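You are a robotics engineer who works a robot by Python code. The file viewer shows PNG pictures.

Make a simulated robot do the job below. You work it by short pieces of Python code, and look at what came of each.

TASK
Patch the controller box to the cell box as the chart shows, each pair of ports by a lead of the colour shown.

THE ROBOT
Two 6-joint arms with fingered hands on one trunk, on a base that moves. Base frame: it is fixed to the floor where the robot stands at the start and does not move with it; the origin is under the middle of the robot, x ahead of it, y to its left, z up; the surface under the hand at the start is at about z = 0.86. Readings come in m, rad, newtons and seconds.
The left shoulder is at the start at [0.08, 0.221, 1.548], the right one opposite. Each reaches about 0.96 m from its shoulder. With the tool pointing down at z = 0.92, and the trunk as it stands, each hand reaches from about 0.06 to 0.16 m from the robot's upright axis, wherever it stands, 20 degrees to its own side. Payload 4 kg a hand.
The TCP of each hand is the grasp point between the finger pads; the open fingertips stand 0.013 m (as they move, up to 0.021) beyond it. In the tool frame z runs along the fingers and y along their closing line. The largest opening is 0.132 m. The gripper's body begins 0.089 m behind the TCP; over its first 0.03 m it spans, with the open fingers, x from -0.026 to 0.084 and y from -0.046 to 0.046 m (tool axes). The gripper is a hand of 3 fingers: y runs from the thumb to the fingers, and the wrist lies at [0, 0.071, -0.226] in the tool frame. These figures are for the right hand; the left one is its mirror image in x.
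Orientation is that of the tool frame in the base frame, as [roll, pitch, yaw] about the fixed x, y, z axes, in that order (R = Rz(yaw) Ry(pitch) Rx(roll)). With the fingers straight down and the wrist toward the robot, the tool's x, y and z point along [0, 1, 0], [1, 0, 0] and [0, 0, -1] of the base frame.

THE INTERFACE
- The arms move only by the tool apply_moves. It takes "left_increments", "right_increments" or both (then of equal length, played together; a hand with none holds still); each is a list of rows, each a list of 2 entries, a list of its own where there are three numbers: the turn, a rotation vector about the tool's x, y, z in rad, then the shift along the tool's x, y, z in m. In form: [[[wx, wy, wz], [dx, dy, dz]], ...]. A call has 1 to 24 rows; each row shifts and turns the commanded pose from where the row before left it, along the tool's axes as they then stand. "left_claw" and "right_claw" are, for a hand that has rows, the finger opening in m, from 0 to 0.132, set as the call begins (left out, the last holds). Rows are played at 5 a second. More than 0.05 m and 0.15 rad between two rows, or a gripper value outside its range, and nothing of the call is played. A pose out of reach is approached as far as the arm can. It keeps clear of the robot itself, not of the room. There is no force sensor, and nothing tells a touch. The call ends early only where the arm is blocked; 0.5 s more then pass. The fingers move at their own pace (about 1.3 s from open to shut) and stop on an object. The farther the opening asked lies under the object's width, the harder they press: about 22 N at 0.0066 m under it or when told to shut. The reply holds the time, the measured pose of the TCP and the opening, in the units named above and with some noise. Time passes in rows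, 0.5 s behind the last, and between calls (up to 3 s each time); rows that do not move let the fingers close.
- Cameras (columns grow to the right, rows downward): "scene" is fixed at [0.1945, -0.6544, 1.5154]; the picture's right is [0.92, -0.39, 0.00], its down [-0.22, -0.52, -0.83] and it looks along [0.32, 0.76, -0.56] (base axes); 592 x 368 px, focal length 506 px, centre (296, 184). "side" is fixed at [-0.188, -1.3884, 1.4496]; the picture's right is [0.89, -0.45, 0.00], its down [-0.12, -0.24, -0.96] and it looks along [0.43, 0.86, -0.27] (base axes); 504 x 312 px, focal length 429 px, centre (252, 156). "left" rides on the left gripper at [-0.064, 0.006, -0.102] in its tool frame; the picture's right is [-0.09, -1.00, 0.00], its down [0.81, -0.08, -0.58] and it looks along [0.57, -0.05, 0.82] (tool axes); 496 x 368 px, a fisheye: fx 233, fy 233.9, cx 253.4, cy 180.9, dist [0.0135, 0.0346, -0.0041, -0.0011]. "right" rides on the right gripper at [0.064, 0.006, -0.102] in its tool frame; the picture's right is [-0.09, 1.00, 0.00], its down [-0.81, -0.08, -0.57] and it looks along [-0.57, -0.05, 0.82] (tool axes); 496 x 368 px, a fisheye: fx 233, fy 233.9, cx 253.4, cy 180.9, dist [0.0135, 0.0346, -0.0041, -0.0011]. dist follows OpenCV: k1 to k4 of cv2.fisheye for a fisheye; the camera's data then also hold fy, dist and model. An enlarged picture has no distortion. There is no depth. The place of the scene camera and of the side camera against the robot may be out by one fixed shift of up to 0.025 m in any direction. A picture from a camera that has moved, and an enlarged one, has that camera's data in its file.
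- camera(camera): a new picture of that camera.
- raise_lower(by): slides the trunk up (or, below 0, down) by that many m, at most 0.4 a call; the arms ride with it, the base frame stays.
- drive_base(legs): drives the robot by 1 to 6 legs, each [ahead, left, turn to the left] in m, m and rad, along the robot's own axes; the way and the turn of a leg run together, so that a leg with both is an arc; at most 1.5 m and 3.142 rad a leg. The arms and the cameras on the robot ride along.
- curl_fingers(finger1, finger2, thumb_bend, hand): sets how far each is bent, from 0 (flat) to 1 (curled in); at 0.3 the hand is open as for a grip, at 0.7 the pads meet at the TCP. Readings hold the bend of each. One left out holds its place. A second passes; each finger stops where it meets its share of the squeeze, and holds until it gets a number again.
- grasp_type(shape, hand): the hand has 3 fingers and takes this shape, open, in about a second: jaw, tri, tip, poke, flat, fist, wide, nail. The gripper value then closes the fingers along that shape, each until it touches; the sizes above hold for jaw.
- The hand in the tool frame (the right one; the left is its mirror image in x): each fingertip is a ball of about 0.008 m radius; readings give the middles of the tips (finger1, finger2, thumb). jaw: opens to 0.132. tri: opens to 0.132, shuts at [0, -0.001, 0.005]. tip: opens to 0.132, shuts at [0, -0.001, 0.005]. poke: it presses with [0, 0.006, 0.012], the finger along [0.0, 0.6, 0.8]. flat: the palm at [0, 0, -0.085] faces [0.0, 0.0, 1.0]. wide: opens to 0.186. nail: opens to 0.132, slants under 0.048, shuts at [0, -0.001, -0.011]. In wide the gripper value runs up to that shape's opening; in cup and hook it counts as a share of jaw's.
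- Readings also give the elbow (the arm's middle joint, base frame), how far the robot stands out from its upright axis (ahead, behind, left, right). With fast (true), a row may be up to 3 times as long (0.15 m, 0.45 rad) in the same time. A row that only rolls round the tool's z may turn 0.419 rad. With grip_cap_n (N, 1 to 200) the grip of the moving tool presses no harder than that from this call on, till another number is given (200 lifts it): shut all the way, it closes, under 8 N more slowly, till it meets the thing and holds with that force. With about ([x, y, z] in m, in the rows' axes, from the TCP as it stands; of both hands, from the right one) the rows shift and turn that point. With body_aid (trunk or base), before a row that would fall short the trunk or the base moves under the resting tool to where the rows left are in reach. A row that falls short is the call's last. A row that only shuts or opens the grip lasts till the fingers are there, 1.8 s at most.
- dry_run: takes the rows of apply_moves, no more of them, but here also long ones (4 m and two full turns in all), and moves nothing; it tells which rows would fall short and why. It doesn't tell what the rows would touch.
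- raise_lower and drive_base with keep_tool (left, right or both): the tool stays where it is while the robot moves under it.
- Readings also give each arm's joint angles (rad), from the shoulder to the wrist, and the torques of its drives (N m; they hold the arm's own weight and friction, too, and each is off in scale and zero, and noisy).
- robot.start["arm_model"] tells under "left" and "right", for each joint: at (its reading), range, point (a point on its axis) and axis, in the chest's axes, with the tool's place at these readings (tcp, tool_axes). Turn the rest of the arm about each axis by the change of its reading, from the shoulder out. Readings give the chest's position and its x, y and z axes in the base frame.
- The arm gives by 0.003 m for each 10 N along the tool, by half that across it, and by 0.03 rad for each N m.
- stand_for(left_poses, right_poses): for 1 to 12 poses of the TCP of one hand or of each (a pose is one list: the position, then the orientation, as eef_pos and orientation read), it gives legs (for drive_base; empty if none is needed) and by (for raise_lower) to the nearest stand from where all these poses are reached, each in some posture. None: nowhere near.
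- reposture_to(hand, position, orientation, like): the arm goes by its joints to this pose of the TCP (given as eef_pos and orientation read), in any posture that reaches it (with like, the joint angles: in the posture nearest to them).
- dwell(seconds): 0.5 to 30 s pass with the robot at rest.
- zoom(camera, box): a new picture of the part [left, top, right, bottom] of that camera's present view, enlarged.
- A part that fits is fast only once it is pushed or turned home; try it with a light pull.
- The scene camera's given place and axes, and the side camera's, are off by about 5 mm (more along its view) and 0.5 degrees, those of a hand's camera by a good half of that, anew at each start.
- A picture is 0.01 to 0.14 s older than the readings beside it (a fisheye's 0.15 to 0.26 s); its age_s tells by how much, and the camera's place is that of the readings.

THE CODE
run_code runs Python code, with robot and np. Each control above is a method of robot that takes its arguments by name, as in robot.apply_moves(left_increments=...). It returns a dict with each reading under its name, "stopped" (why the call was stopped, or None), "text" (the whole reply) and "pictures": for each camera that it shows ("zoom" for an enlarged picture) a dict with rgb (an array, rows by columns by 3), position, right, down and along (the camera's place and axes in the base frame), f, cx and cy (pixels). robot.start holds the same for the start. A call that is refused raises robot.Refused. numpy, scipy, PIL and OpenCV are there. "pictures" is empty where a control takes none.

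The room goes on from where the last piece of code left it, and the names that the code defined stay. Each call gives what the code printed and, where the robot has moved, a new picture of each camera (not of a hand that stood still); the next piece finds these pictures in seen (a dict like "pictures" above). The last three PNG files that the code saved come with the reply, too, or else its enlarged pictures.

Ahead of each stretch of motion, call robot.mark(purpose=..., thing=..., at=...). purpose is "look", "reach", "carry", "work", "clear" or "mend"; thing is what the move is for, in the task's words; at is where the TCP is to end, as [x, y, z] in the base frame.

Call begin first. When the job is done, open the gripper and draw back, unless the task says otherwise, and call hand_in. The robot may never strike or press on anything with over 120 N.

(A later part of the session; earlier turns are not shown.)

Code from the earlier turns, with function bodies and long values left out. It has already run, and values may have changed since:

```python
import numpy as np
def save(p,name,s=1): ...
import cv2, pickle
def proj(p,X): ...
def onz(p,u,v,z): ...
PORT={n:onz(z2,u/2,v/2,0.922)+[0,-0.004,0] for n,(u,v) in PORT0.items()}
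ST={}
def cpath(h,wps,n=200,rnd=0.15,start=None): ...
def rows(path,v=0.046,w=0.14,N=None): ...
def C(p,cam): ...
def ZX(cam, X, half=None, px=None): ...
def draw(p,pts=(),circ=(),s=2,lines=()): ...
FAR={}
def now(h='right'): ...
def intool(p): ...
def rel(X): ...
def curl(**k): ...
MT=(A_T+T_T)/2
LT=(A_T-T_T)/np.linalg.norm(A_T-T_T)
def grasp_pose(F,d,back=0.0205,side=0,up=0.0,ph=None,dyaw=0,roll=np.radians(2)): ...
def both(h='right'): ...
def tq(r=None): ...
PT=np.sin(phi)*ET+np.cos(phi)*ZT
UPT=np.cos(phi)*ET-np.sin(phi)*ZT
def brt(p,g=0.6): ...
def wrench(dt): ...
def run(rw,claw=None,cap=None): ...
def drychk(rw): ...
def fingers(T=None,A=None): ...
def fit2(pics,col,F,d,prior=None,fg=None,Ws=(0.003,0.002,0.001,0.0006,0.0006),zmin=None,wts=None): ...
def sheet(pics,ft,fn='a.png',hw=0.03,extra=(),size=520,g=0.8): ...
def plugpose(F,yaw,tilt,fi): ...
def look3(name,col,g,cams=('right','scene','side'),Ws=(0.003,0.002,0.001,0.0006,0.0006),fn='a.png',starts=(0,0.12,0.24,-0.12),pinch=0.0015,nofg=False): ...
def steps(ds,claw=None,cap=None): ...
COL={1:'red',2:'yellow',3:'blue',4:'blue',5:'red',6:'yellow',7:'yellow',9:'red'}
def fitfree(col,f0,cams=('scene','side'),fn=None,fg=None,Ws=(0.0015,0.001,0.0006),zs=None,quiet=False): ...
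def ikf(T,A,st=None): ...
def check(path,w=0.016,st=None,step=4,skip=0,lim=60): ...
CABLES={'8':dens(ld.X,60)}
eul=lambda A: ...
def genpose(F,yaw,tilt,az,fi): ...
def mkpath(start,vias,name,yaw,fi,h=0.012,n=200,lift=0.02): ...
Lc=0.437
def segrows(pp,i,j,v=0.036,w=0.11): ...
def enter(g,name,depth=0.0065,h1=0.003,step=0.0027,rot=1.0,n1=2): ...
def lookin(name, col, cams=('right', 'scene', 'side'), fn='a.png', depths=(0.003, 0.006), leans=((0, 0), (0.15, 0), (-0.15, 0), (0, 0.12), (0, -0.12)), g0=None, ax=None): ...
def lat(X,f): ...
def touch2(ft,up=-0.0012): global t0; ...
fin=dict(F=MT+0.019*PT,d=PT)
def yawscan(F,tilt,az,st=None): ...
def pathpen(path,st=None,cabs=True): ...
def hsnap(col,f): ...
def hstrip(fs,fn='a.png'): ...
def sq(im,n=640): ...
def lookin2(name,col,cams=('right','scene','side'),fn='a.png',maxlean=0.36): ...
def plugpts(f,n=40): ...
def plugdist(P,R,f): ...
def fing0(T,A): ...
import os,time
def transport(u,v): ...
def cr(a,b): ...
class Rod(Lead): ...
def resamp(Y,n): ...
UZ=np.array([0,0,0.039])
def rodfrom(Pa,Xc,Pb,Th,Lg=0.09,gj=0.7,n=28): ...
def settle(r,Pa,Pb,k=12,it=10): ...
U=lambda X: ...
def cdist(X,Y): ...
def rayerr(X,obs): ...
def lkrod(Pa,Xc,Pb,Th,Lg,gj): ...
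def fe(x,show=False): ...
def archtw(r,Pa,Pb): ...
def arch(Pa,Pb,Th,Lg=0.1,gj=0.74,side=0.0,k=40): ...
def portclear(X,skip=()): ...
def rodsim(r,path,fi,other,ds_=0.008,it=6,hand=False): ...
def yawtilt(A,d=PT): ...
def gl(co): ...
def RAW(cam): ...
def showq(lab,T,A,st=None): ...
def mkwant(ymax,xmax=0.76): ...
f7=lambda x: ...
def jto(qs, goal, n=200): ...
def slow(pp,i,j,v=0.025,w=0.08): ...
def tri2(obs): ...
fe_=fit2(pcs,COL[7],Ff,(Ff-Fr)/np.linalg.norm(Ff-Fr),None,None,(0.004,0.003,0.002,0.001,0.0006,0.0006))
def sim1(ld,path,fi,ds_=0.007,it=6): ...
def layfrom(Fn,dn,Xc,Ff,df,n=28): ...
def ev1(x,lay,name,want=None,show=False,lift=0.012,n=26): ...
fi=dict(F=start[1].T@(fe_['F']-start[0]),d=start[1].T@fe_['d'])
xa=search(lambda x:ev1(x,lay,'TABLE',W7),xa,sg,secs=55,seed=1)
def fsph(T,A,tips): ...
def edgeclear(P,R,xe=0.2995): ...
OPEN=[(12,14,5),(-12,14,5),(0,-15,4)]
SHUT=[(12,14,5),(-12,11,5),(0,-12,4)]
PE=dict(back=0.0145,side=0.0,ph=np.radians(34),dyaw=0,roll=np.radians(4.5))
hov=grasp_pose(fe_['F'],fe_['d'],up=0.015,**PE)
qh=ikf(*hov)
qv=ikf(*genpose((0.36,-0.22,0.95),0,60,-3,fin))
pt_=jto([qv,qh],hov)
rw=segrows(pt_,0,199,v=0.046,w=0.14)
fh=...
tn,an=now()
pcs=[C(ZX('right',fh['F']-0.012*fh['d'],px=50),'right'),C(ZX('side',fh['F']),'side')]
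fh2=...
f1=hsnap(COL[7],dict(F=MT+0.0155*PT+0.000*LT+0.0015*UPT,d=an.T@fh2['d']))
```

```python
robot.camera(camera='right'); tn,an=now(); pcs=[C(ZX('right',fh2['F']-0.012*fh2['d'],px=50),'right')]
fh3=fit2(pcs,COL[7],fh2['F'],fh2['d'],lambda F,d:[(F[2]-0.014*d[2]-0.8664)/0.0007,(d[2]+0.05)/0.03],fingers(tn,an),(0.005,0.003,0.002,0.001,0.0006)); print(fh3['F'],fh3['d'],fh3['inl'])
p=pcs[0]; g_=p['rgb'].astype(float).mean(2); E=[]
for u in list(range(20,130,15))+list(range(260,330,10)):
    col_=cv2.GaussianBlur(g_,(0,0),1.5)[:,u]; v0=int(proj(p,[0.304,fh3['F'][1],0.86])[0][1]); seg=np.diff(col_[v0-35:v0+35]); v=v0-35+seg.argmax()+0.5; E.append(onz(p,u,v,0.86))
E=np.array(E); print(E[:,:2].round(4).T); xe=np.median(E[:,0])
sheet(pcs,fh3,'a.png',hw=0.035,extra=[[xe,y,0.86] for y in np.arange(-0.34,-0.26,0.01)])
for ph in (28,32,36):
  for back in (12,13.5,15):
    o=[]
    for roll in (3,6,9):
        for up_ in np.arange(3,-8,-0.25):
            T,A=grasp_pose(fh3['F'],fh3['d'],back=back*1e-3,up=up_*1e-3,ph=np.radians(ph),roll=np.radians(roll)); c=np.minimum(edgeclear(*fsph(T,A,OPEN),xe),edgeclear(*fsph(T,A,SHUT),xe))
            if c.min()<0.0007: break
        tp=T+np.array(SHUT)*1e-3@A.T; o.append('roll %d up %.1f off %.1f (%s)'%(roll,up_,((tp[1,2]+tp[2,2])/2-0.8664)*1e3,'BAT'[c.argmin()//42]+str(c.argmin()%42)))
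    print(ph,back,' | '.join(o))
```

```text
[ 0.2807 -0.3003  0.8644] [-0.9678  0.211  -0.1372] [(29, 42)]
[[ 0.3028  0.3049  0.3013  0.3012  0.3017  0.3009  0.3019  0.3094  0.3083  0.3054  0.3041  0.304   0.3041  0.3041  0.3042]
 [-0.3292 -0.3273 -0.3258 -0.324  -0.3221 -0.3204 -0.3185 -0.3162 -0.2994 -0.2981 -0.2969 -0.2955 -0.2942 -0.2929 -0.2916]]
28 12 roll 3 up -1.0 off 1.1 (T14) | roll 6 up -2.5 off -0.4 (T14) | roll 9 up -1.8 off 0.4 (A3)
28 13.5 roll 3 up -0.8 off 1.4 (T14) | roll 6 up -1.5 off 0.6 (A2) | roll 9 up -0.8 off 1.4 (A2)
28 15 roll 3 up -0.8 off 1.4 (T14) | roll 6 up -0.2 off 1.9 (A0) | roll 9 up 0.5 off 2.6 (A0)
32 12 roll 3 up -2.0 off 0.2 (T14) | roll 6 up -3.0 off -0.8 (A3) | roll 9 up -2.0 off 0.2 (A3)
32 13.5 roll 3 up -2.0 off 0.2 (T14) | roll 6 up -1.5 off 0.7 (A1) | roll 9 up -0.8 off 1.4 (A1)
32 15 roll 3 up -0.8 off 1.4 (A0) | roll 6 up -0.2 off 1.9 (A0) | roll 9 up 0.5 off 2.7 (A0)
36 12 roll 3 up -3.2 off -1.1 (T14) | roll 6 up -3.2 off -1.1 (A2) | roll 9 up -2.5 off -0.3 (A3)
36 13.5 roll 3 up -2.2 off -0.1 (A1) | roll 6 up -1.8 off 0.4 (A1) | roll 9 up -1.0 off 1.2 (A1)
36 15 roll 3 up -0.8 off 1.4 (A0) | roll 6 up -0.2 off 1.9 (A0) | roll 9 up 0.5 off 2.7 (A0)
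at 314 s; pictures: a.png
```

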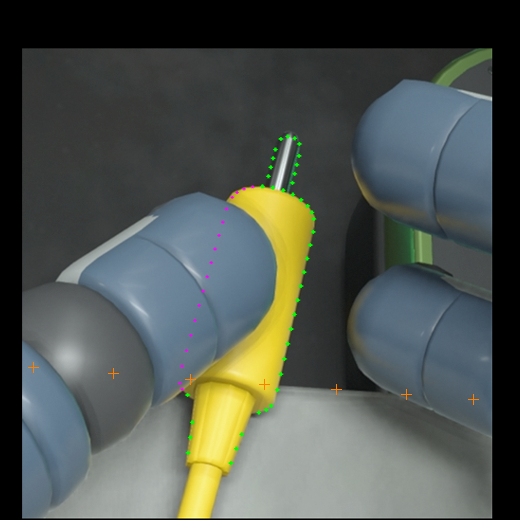

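```python
PK=dict(back=0.0128,side=0.0,ph=np.radians(35),dyaw=0,roll=np.radians(3.5))
robot.mark(purpose='mend',thing='yellow lead, near plug (slipped)',at=grasp_pose(fh3['F'],fh3['d'],up=-0.002,**PK)[0].tolist())
t0=tq(); tn,an=now(); Tg,Ag=grasp_pose(fh3['F'],fh3['d'],up=-0.0021,**PK)
run(rows(cpath('right',[(Tg+[0,0,0.011],Ag),(Tg,Ag)],start=(tn,an)),v=0.005,w=0.05),claw=0.0135,cap=10); print('force',wrench(tq()-t0).round(1),ST['right_eef_pos'],Tg,rel(ST['right_fingertips'])[1:].round(1).tolist())
curl(finger2=0.705,thumb_bend=0.69)
tn,an=now(); f1=hsnap(COL[7],dict(F=an.T@(fh3['F']-tn),d=an.T@fh3['d'])); sheet([intool(f1['pics'][0])],f1,'a.png',size=500)
```

```text
force [-1.2  0.  -0.1] [0.293, -0.3052, 0.8752] [ 0.2932 -0.3049  0.8737] [[1.0, 15.8, 0.0], [-0.4, -16.1, -1.2]]
bend [0.66, 0.67, 0.68] tips rel [[10.39, 6.48, 20.31], [1.85, 13.74, -0.84], [-0.41, -12.29, 0.51]] w 0.0131
t 316.5 F [13.9 -0.2 -0.2] lat/up [-2.8  1. ] off [0.3 0.2] [(36, 47)] [0.66, 0.67, 0.68] [[1.8, 13.7, -0.8], [-0.4, -12.3, 0.5]]
at 317 s; pictures: scene, right, side, a.png
```

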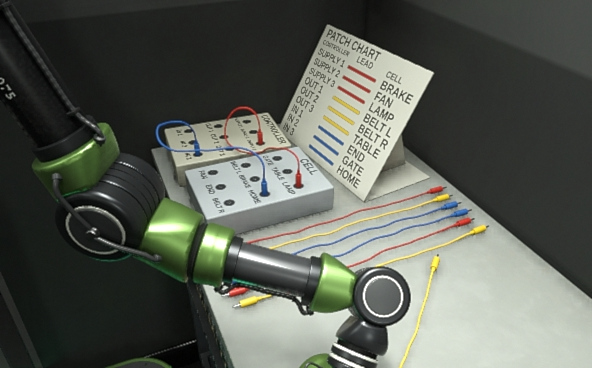

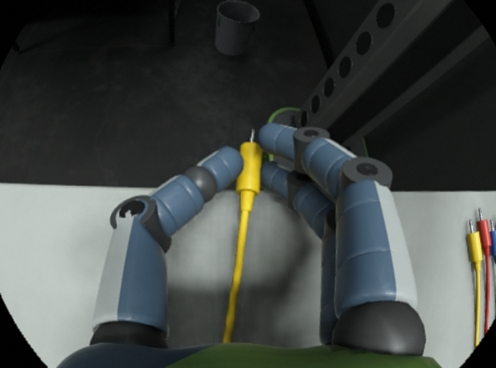

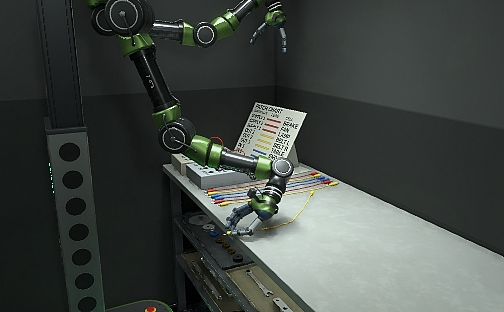

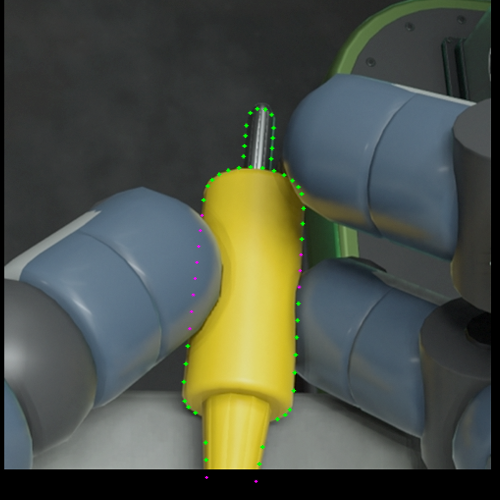

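```python
fi=dict(F=f1['F'].copy(),d=f1['d'].copy()); start=both(); V=xa[:-1].reshape(-1,6).copy(); V[0]=(0.275,-0.19,0.895,-3,78,-15); V[3,2]=1.025
pp=mkpath(start,V,'TABLE',22,fi,lift=0.012,h=0.014); print(check(pp,w=0.012))
Ts=np.array([t for t,_ in pp]); i1=int(np.argmax(Ts[:,1]>-0.02)); rw=slow(pp,0,i1,v=0.023); print(i1,len(rw),len(slow(pp,i1,199,v=0.023)))
robot.mark(purpose='carry',thing='yellow lead, near plug to TABLE',at=plugpose(PORT['TABLE'],22,0,fi)[0].tolist())
if len(rw)<=24 and drychk(rw):
    run(rw); f2=hsnap(COL[7],f1); sheet([intool(f2['pics'][0])],f2,'a.png',size=500)
```

```text
margin (-0.01, 72, 5) body 0.11 dq 0.06 rows 17 qend [-0.63  0.06  1.71  2.38  1.26  1.61] {'cell': (23, 'B0', 199), 'table': (-1, 'A0', 0), 'cab8': (23, 'cam', 199), 'cab9': (-4, 'A1', 199)}
101 18 17
t 320.6 F [14.4 -0.3 -0.8] lat/up [-2.8  6.7] off [-0.4  1.9] [(36, 41)] [0.66, 0.67, 0.68] [[1.5, 12.3, -1.5], [-0.4, -12.3, 0.5]]
at 321 s; pictures: scene, right, side, a.png
```

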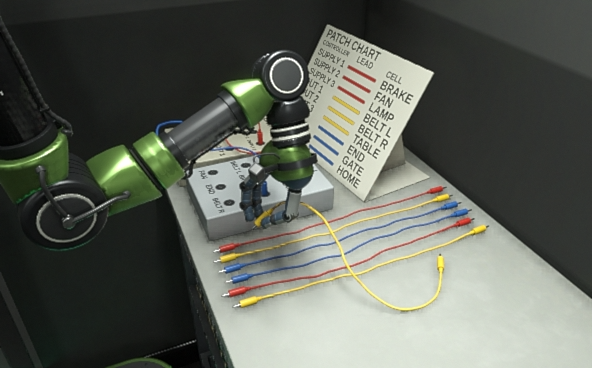

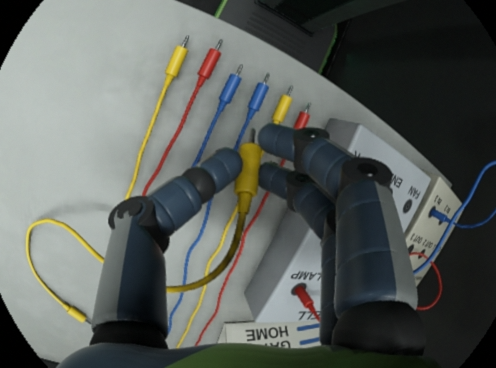

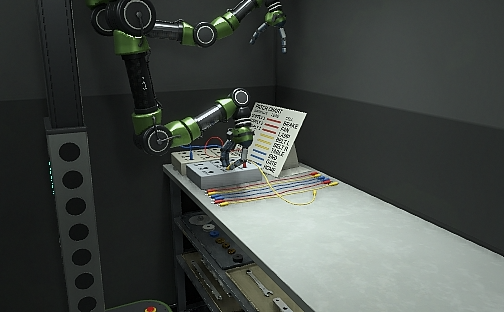

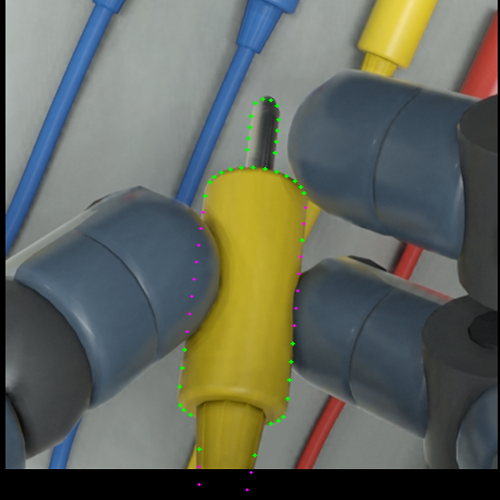

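```python
fi=dict(F=f2['F'].copy(),d=(f2['d']+f1['d'])/np.linalg.norm(f2['d']+f1['d'])); start=both()
pp=mkpath(start,[(0.485,0.06,1.005,22,30,-3),(0.562,0.175,1.022,18,6,-36)],'TABLE',24,fi,lift=0,h=0.012); print(check(pp,w=0.012))
rw=slow(pp,0,199,v=0.023); print(len(rw))
if len(rw)<=24 and drychk(rw):
    run(rw); g=look3('TABLE',COL[7],fi)
    save(brt(C(ZX('scene',[0.6,0.05,0.92],px=130),'scene'),0.85),'b.png',1.3)
```

```text
margin (0.06, 68, 4) body 0.14 dq 0.03 rows 9 qend [-0.63  0.02  1.73  2.37  1.18  1.63] {'cell': (20, 'B0', 199), 'cab8': (21, 'cam', 199), 'cab9': (-5, 'A0', 196)}
17
right 6 discs [ 0.7 -2.6 -1.2  2.1 -0.6  1.2] rms 0.4
scores [np.float32(91.4), np.float32(91.5), np.float32(91.5), np.float32(91.5)]
TABLE tip-port [-3.36 -0.98 11.55] lean deg [-4.6 -1. ] [(21, 33), (28, 44), (38, 46)] sd [0.05 0.06 0.05] | in hand [14.29 -0.34  0.01] [-1.9  8.5] pinch over face 14.3 off [0.3 2. ] hand-read [-1.4 -0.7 -1.8]
at 325 s; pictures: scene, right, side, a.png, b.png
```

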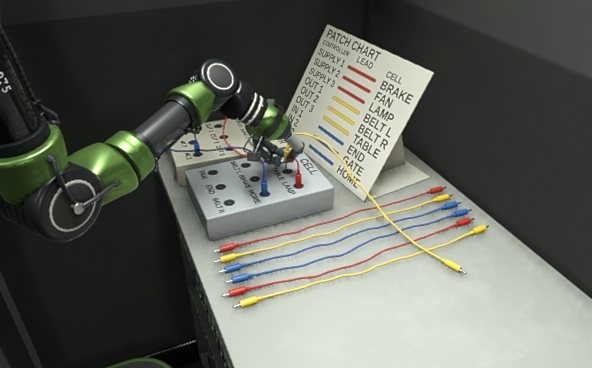

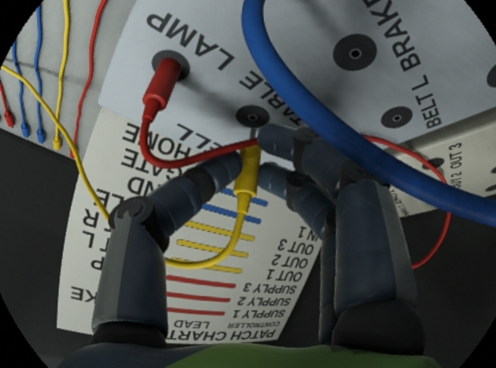

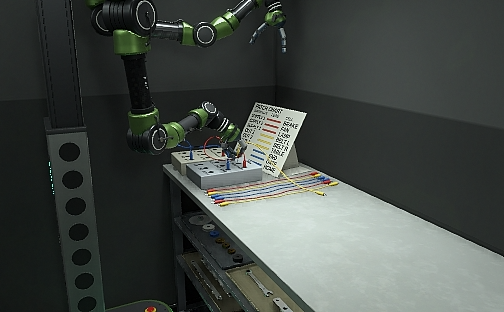

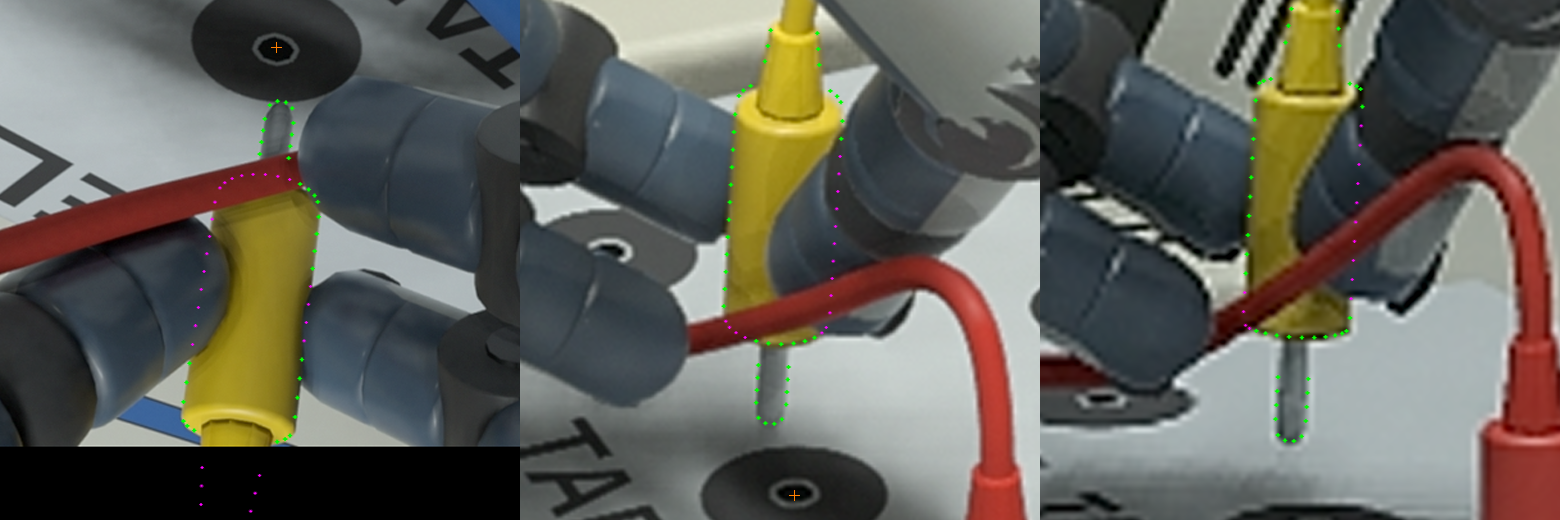

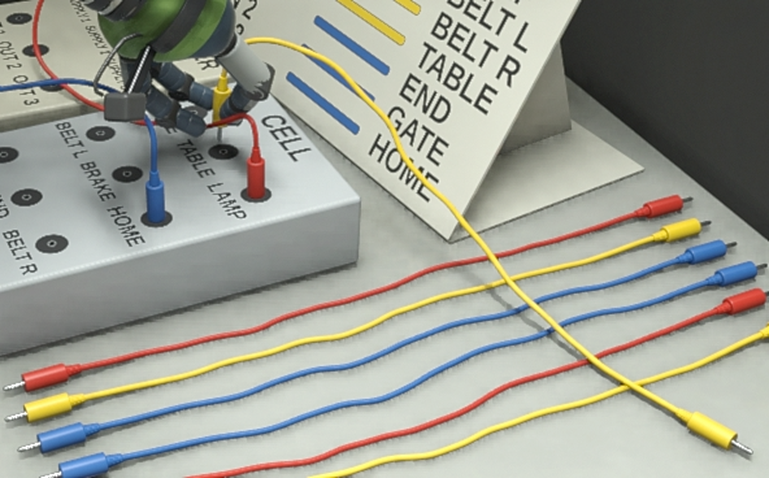

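```python
robot.mark(purpose='work',thing='yellow lead into TABLE',at=(both()[0]+[0.002,0.001,-0.0175]).tolist())
t0=tq(); enter(g,'TABLE',depth=0.0062,n1=3); print('force',wrench(tq()-t0).round(1))
g1=lookin('TABLE',COL[7])
```

```text
force [0.4 0.4 3.6]
right 4 discs [ 0.3 -1.8 -1.   0.9  1.   1.8] rms 0.1
TABLE gap 10.5 lean [0.8 5. ] [(7, 14), (23, 32), (34, 37)] score 68 pinch over face 13.0 off [0.8 1.3] tips [[0.1, 13.1, -0.8], [-0.4, -12.3, 0.5]] [0.66, 0.68, 0.68]
at 327 s; pictures: scene, right, side, a.png
```

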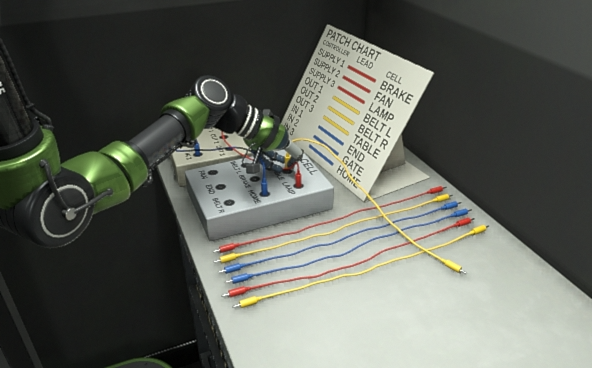

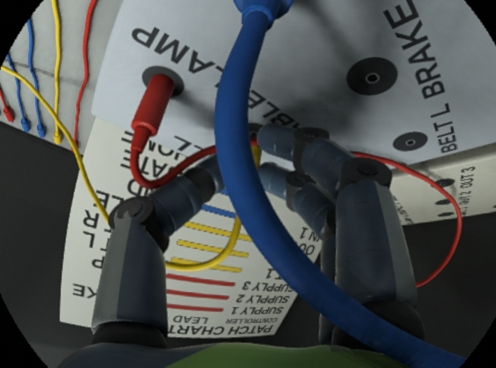

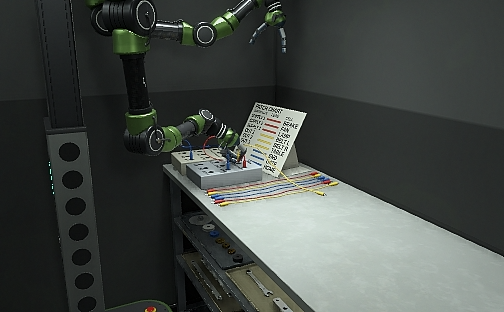

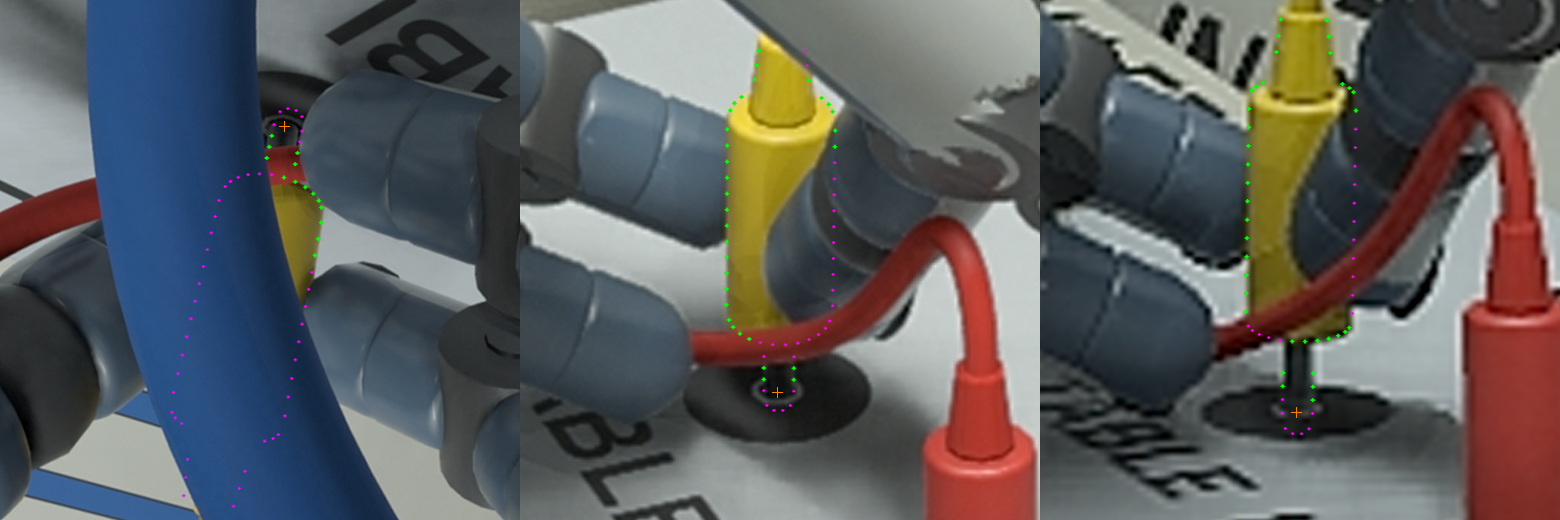

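```python
steps([(0,0,-1.7),(0,0,-1.7)]); print('force',wrench(tq()-t0).round(1))
g1=lookin('TABLE',COL[7],cams=('scene','side'))
```

```text
force [0.1 0.3 4.8]
TABLE gap 7.2 lean [-4.2  3.7] [(10, 24), (21, 32)] score 52 pinch over face 14.8 off [2.6 1. ] tips [[0.1, 13.1, -0.8], [-0.4, -12.3, 0.5]] [0.66, 0.68, 0.68]
at 328 s; pictures: scene, side, a.png
```

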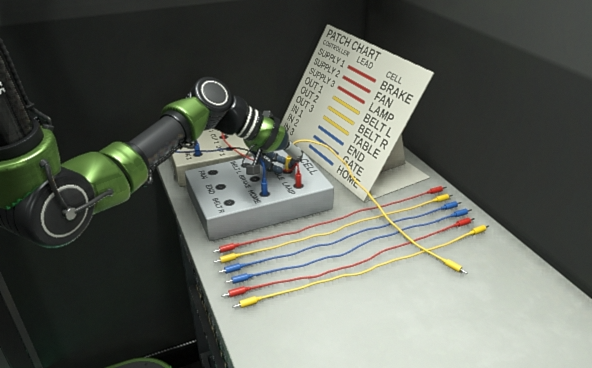

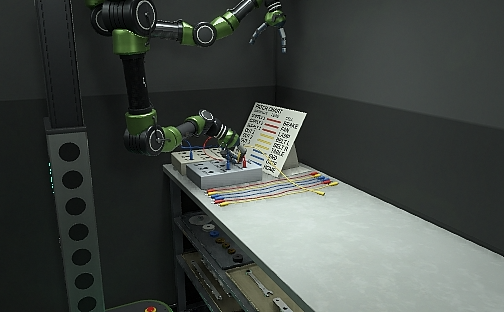

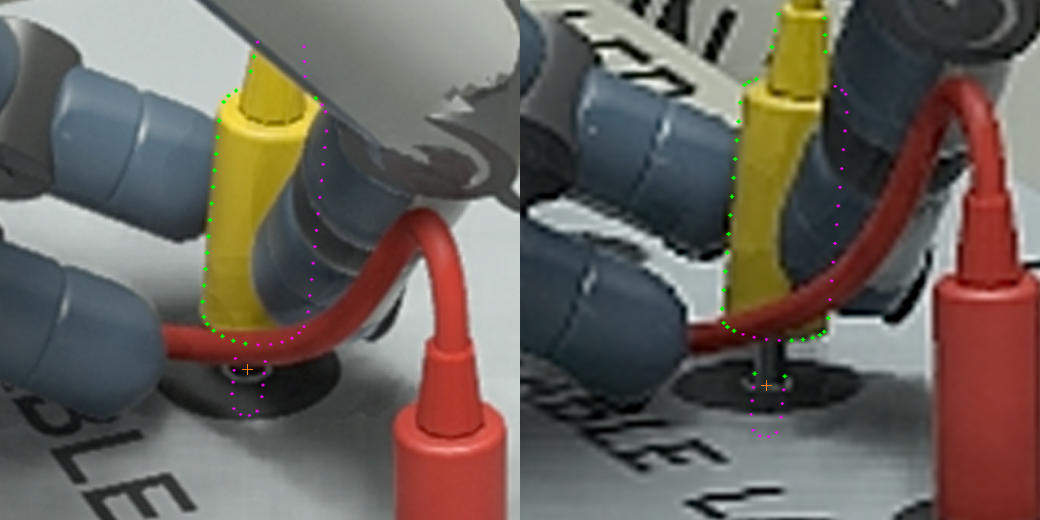

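```python
def toshoulder(g,Th,Ah,load,claw=0.014,off=(-0.002,-0.0025)):
    tgt=g['F']-0.035*g['d']+Ah@(off[0]*LT+off[1]*UPT); dv=(tgt-(Th+Ah@(MT+0.0003*PT-0.0005*UPT))+[0,0,0.00035*load])*1e3; print('shift',dv.round(1))
    return steps([(0,0,0.4*load),(dv[0]*0.3,dv[1]*0.3,(dv[2]-0.4*load)*0.5),(dv[0]*0.7,dv[1]*0.7,(dv[2]-0.4*load)*0.5)],claw=claw,cap=9)
T,A=both(); d_=np.array([-0.07,0.02,-1]); d_/=np.linalg.norm(d_); gg=dict(F=PORT['TABLE']-0.0072*d_,d=d_)
toshoulder(gg,T+[-0.0014,-0.0007,-0.0018],A,4.8)
g2=lookin('TABLE',COL[7])
```

```text
shift [ 7.  -1.4 24. ]
right 7 discs [ 0.7 -1.2  0.   0.4  0.7  0.7] rms 0.45
TABLE gap 7.4 lean [-3.5  1.7] [(26, 33), (31, 39), (34, 41)] score 108 pinch over face 34.8 off [-3.5 -1.8] tips [[0.2, 16.2, 0.5], [-0.7, -16.2, -0.8]] [0.67, 0.67, 0.65]
at 330 s; pictures: scene, right, side, a.png
```

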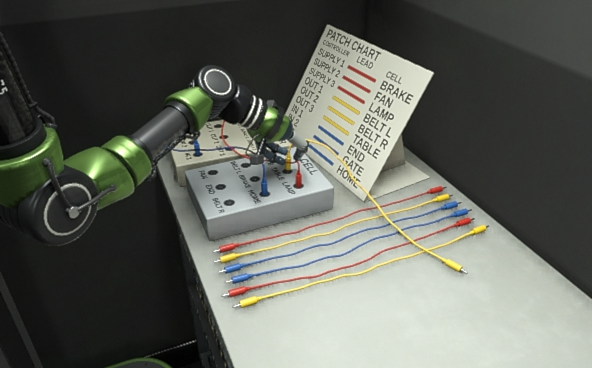

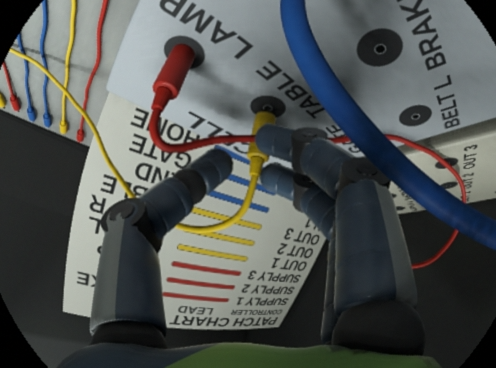

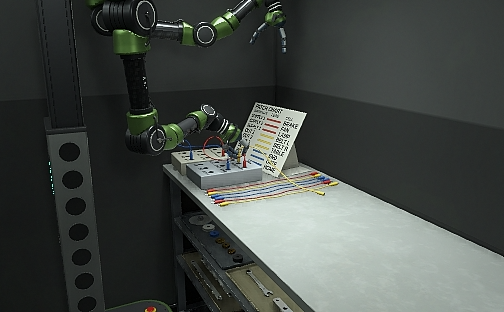

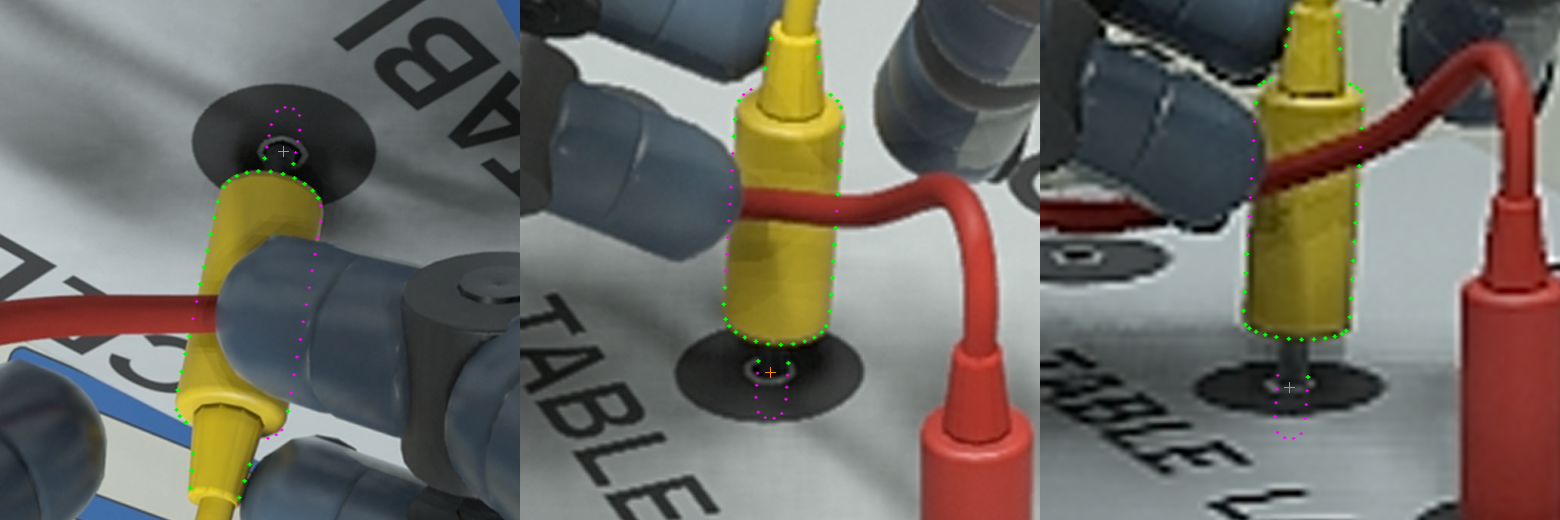

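```python
def hdir(v):
    w=both()[1]@v; w[2]=0; return w/np.linalg.norm(w)
def press(g,extra=8.0,drift=None):
    global t0
    t0=tq(); tot=g['gap']*1e3+extra; n=int(np.ceil(tot/2.8)); Th,Ah=g['hand']
    # bring the pinch from where it is to the port's axis, less the offset that the closed pinch keeps
    e=(g['P']+[0,0,0.04]-(g['F']-0.035*g['d']))*1e3; e[2]=0; dr=e+1.2*hdir(UPT) if drift is None else drift
    steps([(dr[0]/3*(i<3),dr[1]/3*(i<3),-tot/n) for i in range(n)]); print('drift',dr.round(1),'force',wrench(tq()-t0).round(1),ST['right_bend'],rel(ST['right_fingertips'])[1:].round(1).tolist())
curl(finger2=0.705,thumb_bend=0.725)
g2['P']=PORT['TABLE']; press(g2)
g3=lookin('TABLE',COL[7],cams=('scene','side'))
```

```text
bend [0.65, 0.69, 0.72] tips rel [[11.07, 8.04, 20.28], [0.88, 11.71, -2.39], [0.11, -7.62, 3.03]] w 0.0098
drift [-4.   0.9  0. ] force [ 0.3 -0.7 10.7] [0.65, 0.69, 0.7] [[0.9, 11.7, -2.4], [1.4, -7.5, 2.0]]
TABLE gap 0.3 lean [2.8 6.2] [(18, 23), (22, 26)] score 48 pinch over face 32.2 off [ 3.  -6.9] tips [[0.9, 11.7, -2.4], [1.4, -7.5, 2.0]] [0.65, 0.69, 0.7]
at 333 s; pictures: scene, right, side, a.png
```

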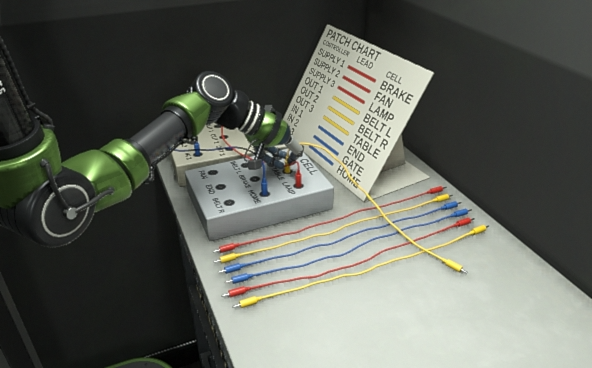

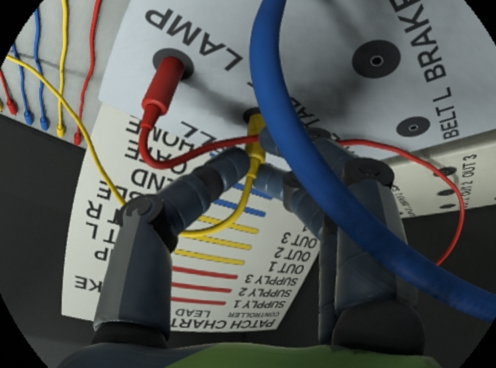

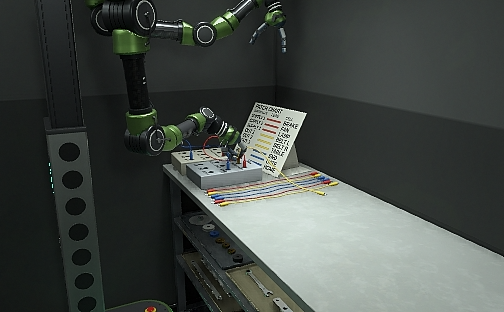

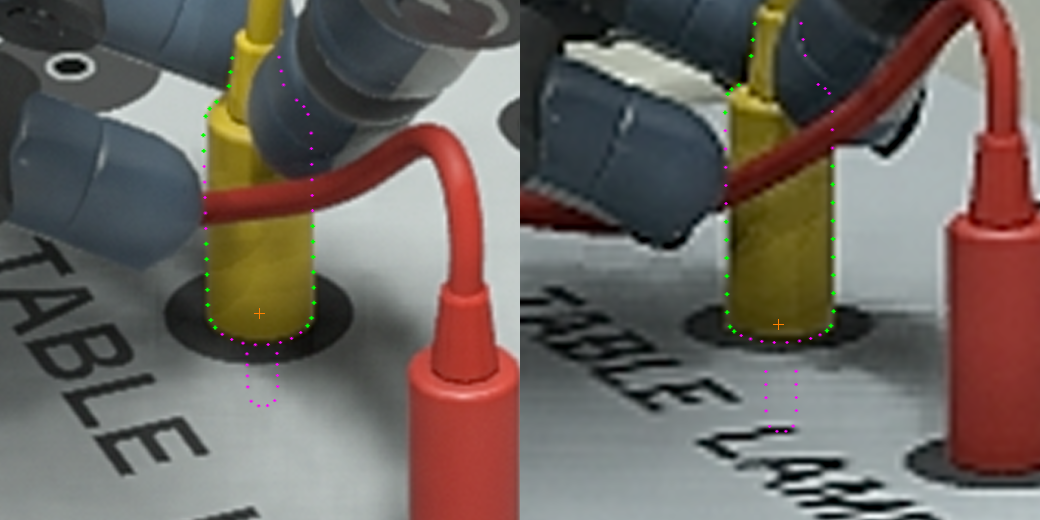

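```python
def pulltest(name,col):
    steps([(0,0,4),(0,0,4),(0,0,3.5)]); print('pull',wrench(tq()-t0).round(1),ST['right_bend'],rel(ST['right_fingertips'])[1:].round(1).tolist())
    return lookin(name,col,cams=('scene','side'))
g4=pulltest('TABLE',COL[7])
```

```text
pull [-0.3  1.2 -0.1] [0.65, 0.7, 0.68] [[-1.0, 10.0, -1.4], [-1.8, -9.7, 2.1]]
TABLE gap -0.2 lean [1.5 4.9] [(15, 24), (21, 28)] score 53 pinch over face 40.5 off [ 1.8 -2.9] tips [[-1.0, 10.0, -1.4], [-1.8, -9.7, 2.1]] [0.65, 0.7, 0.68]
at 334 s; pictures: scene, right, side, a.png
```

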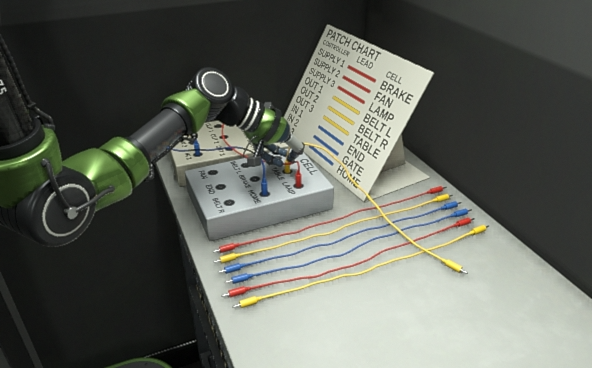

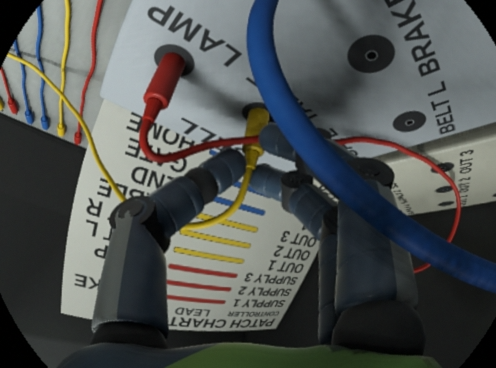

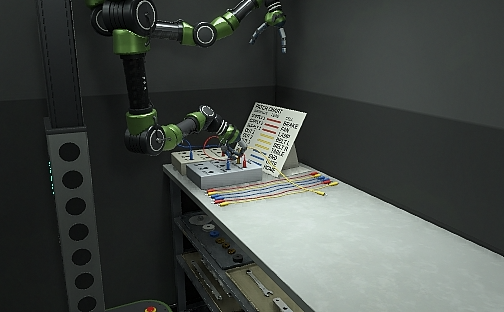

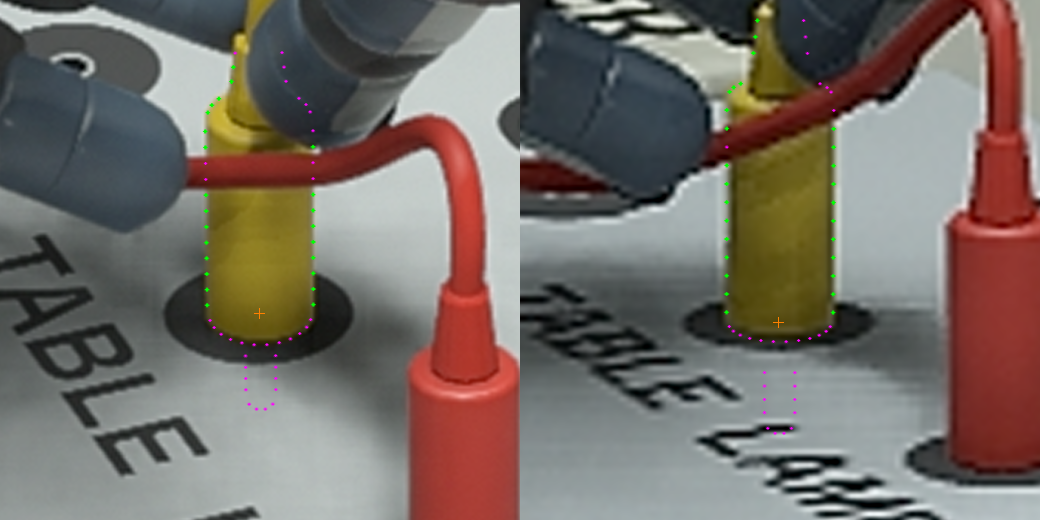

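```python
T,A=both(); zt=A[:,2]*1e3; print(zt.round(0))
robot.mark(purpose='clear',thing='yellow lead in TABLE',at=(T-0.075*A[:,2]+[0,0,0.06]).tolist())
steps([(0,0,0),tuple(-0.004*zt),tuple(-0.014*zt),tuple(-0.024*zt+[0,0,4]),tuple(-0.022*zt+[0,0,16]),tuple(-0.009*zt+[0,0,24]),tuple(-0.002*zt+[0,0,16])],claw=0.02,cap=10)
pS=C(ZX('scene',[0.5,0.24,0.98],px=115),'scene'); save(brt(pS,0.8),'a.png',1.5)
FAR[7]=fitfree(COL[7],dict(F=onz(C(RAW('scene'),'scene'),461,270,0.866),d=np.array([0.55,-0.83,0])),('scene','side'),fn='b.png')
```

```text
[ 474.  288. -832.]
('scene', 'side') F [ 0.7338 -0.1628  0.8668] yaw -70.0 dz -0.005 [(36, 58), (46, 58)]
at 337 s; pictures: scene, right, side, a.png, b.png
```

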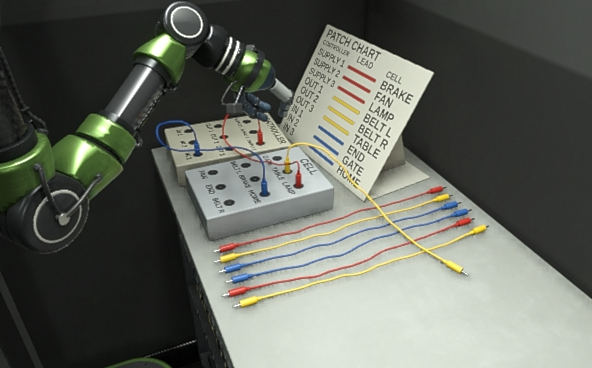

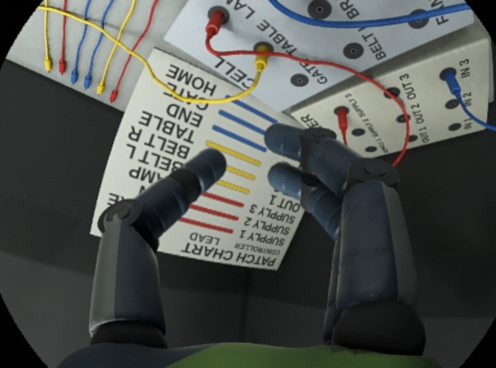

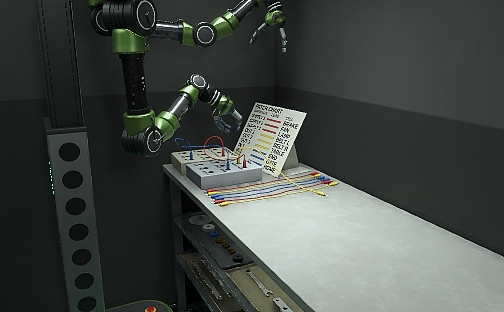

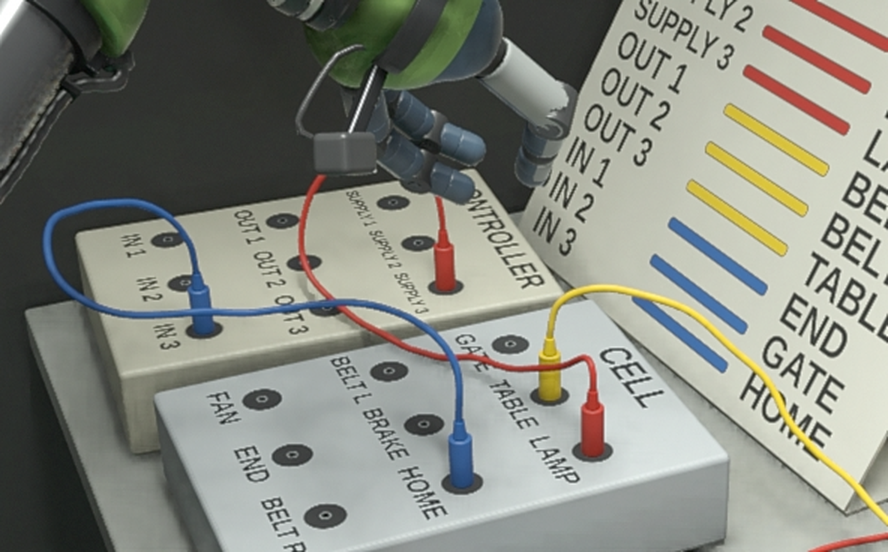

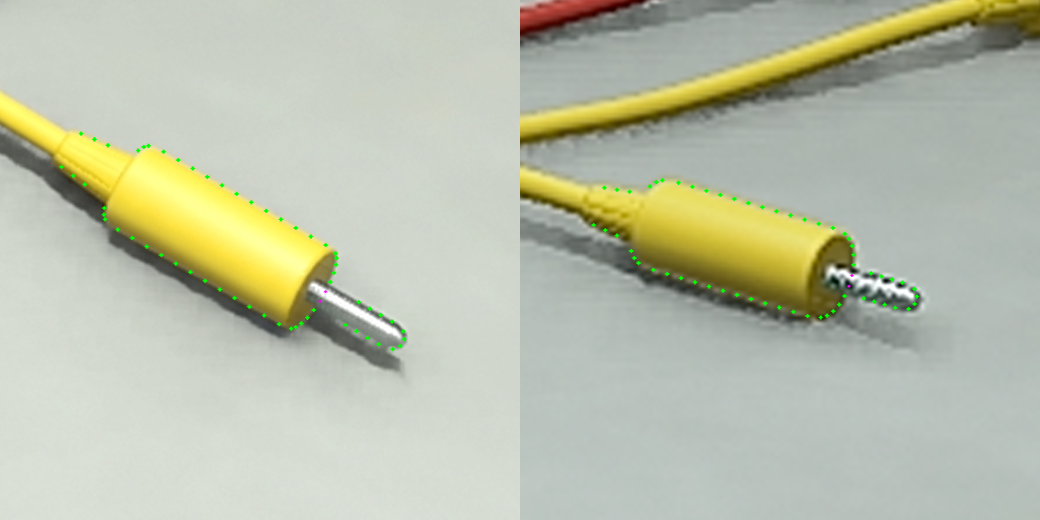

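```python
from scipy.ndimage import map_coordinates, distance_transform_edt as edt
from scipy.optimize import least_squares
def cmask(p,col):
    h=cv2.cvtColor(p['rgb'],cv2.COLOR_RGB2HSV).astype(int); H,S,V=h[...,0],h[...,1],h[...,2]
    return {'r':((H<8)|(H>170))&(S>110)&(V>45),'y':(H>19)&(H<33)&(S>110)&(V>70),'b':(H>100)&(H<118)&(S>135)&(V>55)}[col[0]]
def views(c=(0.48,0.26,0.98),k=1.0):
    return [C(ZX('scene',c,px=125*k),'scene'),C(ZX('left',c,px=62*k),'left'),C(ZX('side',c,px=58*k),'side')]
def track(X0,col,pics,ends=(True,True),n=34):
    X=resamp(X0,n); D=[]
    for p in pics:
        m=cmask(p,col); D.append(cv2.GaussianBlur((edt(~m)-np.minimum(edt(m),3)+3).astype(np.float32),(0,0),0.8))
    sc_=[np.linalg.norm(np.array(p['position'])-X.mean(0))/p['f'] for p in pics]; l0=Lc/(n-1); A_,B_=X[0].copy(),X[-1].copy()
    from scipy.sparse import lil_matrix
    def res(x,s):
        Y=x.reshape(-1,3); o=[]
        for p,d,k in zip(pics,D,sc_):
            uv=proj(p,Y); e=map_coordinates(d,[uv[:,1],uv[:,0]],order=1,mode='nearest')*k; ins=(uv[:,0]>0)&(uv[:,0]<d.shape[1])&(uv[:,1]>0)&(uv[:,1]<d.shape[0]); o.append(ins*s*np.sqrt(np.log1p((e/s)**2))/0.002)
        o.append((np.linalg.norm(np.diff(Y,axis=0),axis=1)-l0)/0.001); o.append(np.diff(Y,3,axis=0).ravel()/0.0025)
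        o.append(np.r_[Y[0]-A_,Y[-1]-B_]/0.001); o.append(np.r_[(Y[1]-Y[0])[:2]*ends[0],(Y[-2]-Y[-1])[:2]*ends[1]]/0.005); o.append((Y-X).ravel()/0.08)
        return np.concatenate(o)
    x=X.ravel()
    for s in (0.03,0.01,0.004): x=least_squares(res,x,args=(s,),diff_step=None,max_nfev=25,x_scale=0.003,jac='2-point').x
    return x.reshape(-1,3)
def showcab(pics,Xs,fn='a.png',H=430):
    ims=[draw(brt(p,0.8),lines=Xs) for p in pics]; save(np.hstack([cv2.resize(i,(int(i.shape[1]*H/i.shape[0]),H),interpolation=cv2.INTER_AREA) for i in ims]),fn)
t1=time.time(); vw=views(); print(COL)
CABLES['9']=resamp(track(CABLES['9'],'r',vw),60); CABLES['8']=resamp(track(CABLES['8'],'b',vw),60); print(time.time()-t1)
showcab(vw,[CABLES['8'],CABLES['9']]); print(portclear(np.r_[[PORT['LAMP']],CABLES['9'],[PORT['LAMP']]],('LAMP','SUPPLY 3')),portclear(np.r_[[PORT['HOME']],CABLES['8'],[PORT['HOME']]],('HOME','IN 3'))); print(CABLES['9'][22:46:2].round(3).T)
vy=views((0.63,0.02,0.92),1.15); f=FAR[7]; X0=np.array([PORT['TABLE']+UZ,PORT['TABLE']+[0.02,-0.015,0.075],(0.61,0.12,0.98),(0.66,0.05,0.91),(0.69,-0.04,0.87),f['F']-0.039*f['d']]); X7=track(X0,'y',vy,ends=(True,False)); showcab(vy,[X7],'b.png'); print(X7[::3].round(3).T)
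```

```text
{1: 'red', 2: 'yellow', 3: 'blue', 4: 'blue', 5: 'red', 6: 'yellow', 7: 'yellow', 9: 'red'}
4.597424745559692
{'TABLE': (16, 24), 'OUT 2': (18, 57), 'OUT 3': (2, 13)} {'END': (6, 92)}
[[0.488 0.481 0.475 0.468 0.462 0.457 0.453 0.451 0.453 0.458 0.465 0.474]
 [0.266 0.278 0.291 0.304 0.317 0.33  0.343 0.355 0.365 0.373 0.377 0.379]
 [0.923 0.923 0.924 0.926 0.929 0.932 0.937 0.944 0.954 0.966 0.977 0.988]]
[[ 0.543  0.562  0.595  0.621  0.63   0.645  0.67   0.681  0.689  0.698  0.707  0.72 ]
 [ 0.192  0.18   0.156  0.131  0.095  0.074  0.059  0.026 -0.01  -0.049 -0.088 -0.126]
 [ 0.96   0.99   0.988  0.969  0.953  0.926  0.901  0.884  0.873  0.868  0.867  0.867]]
at 337 s; pictures: a.png, b.png
```

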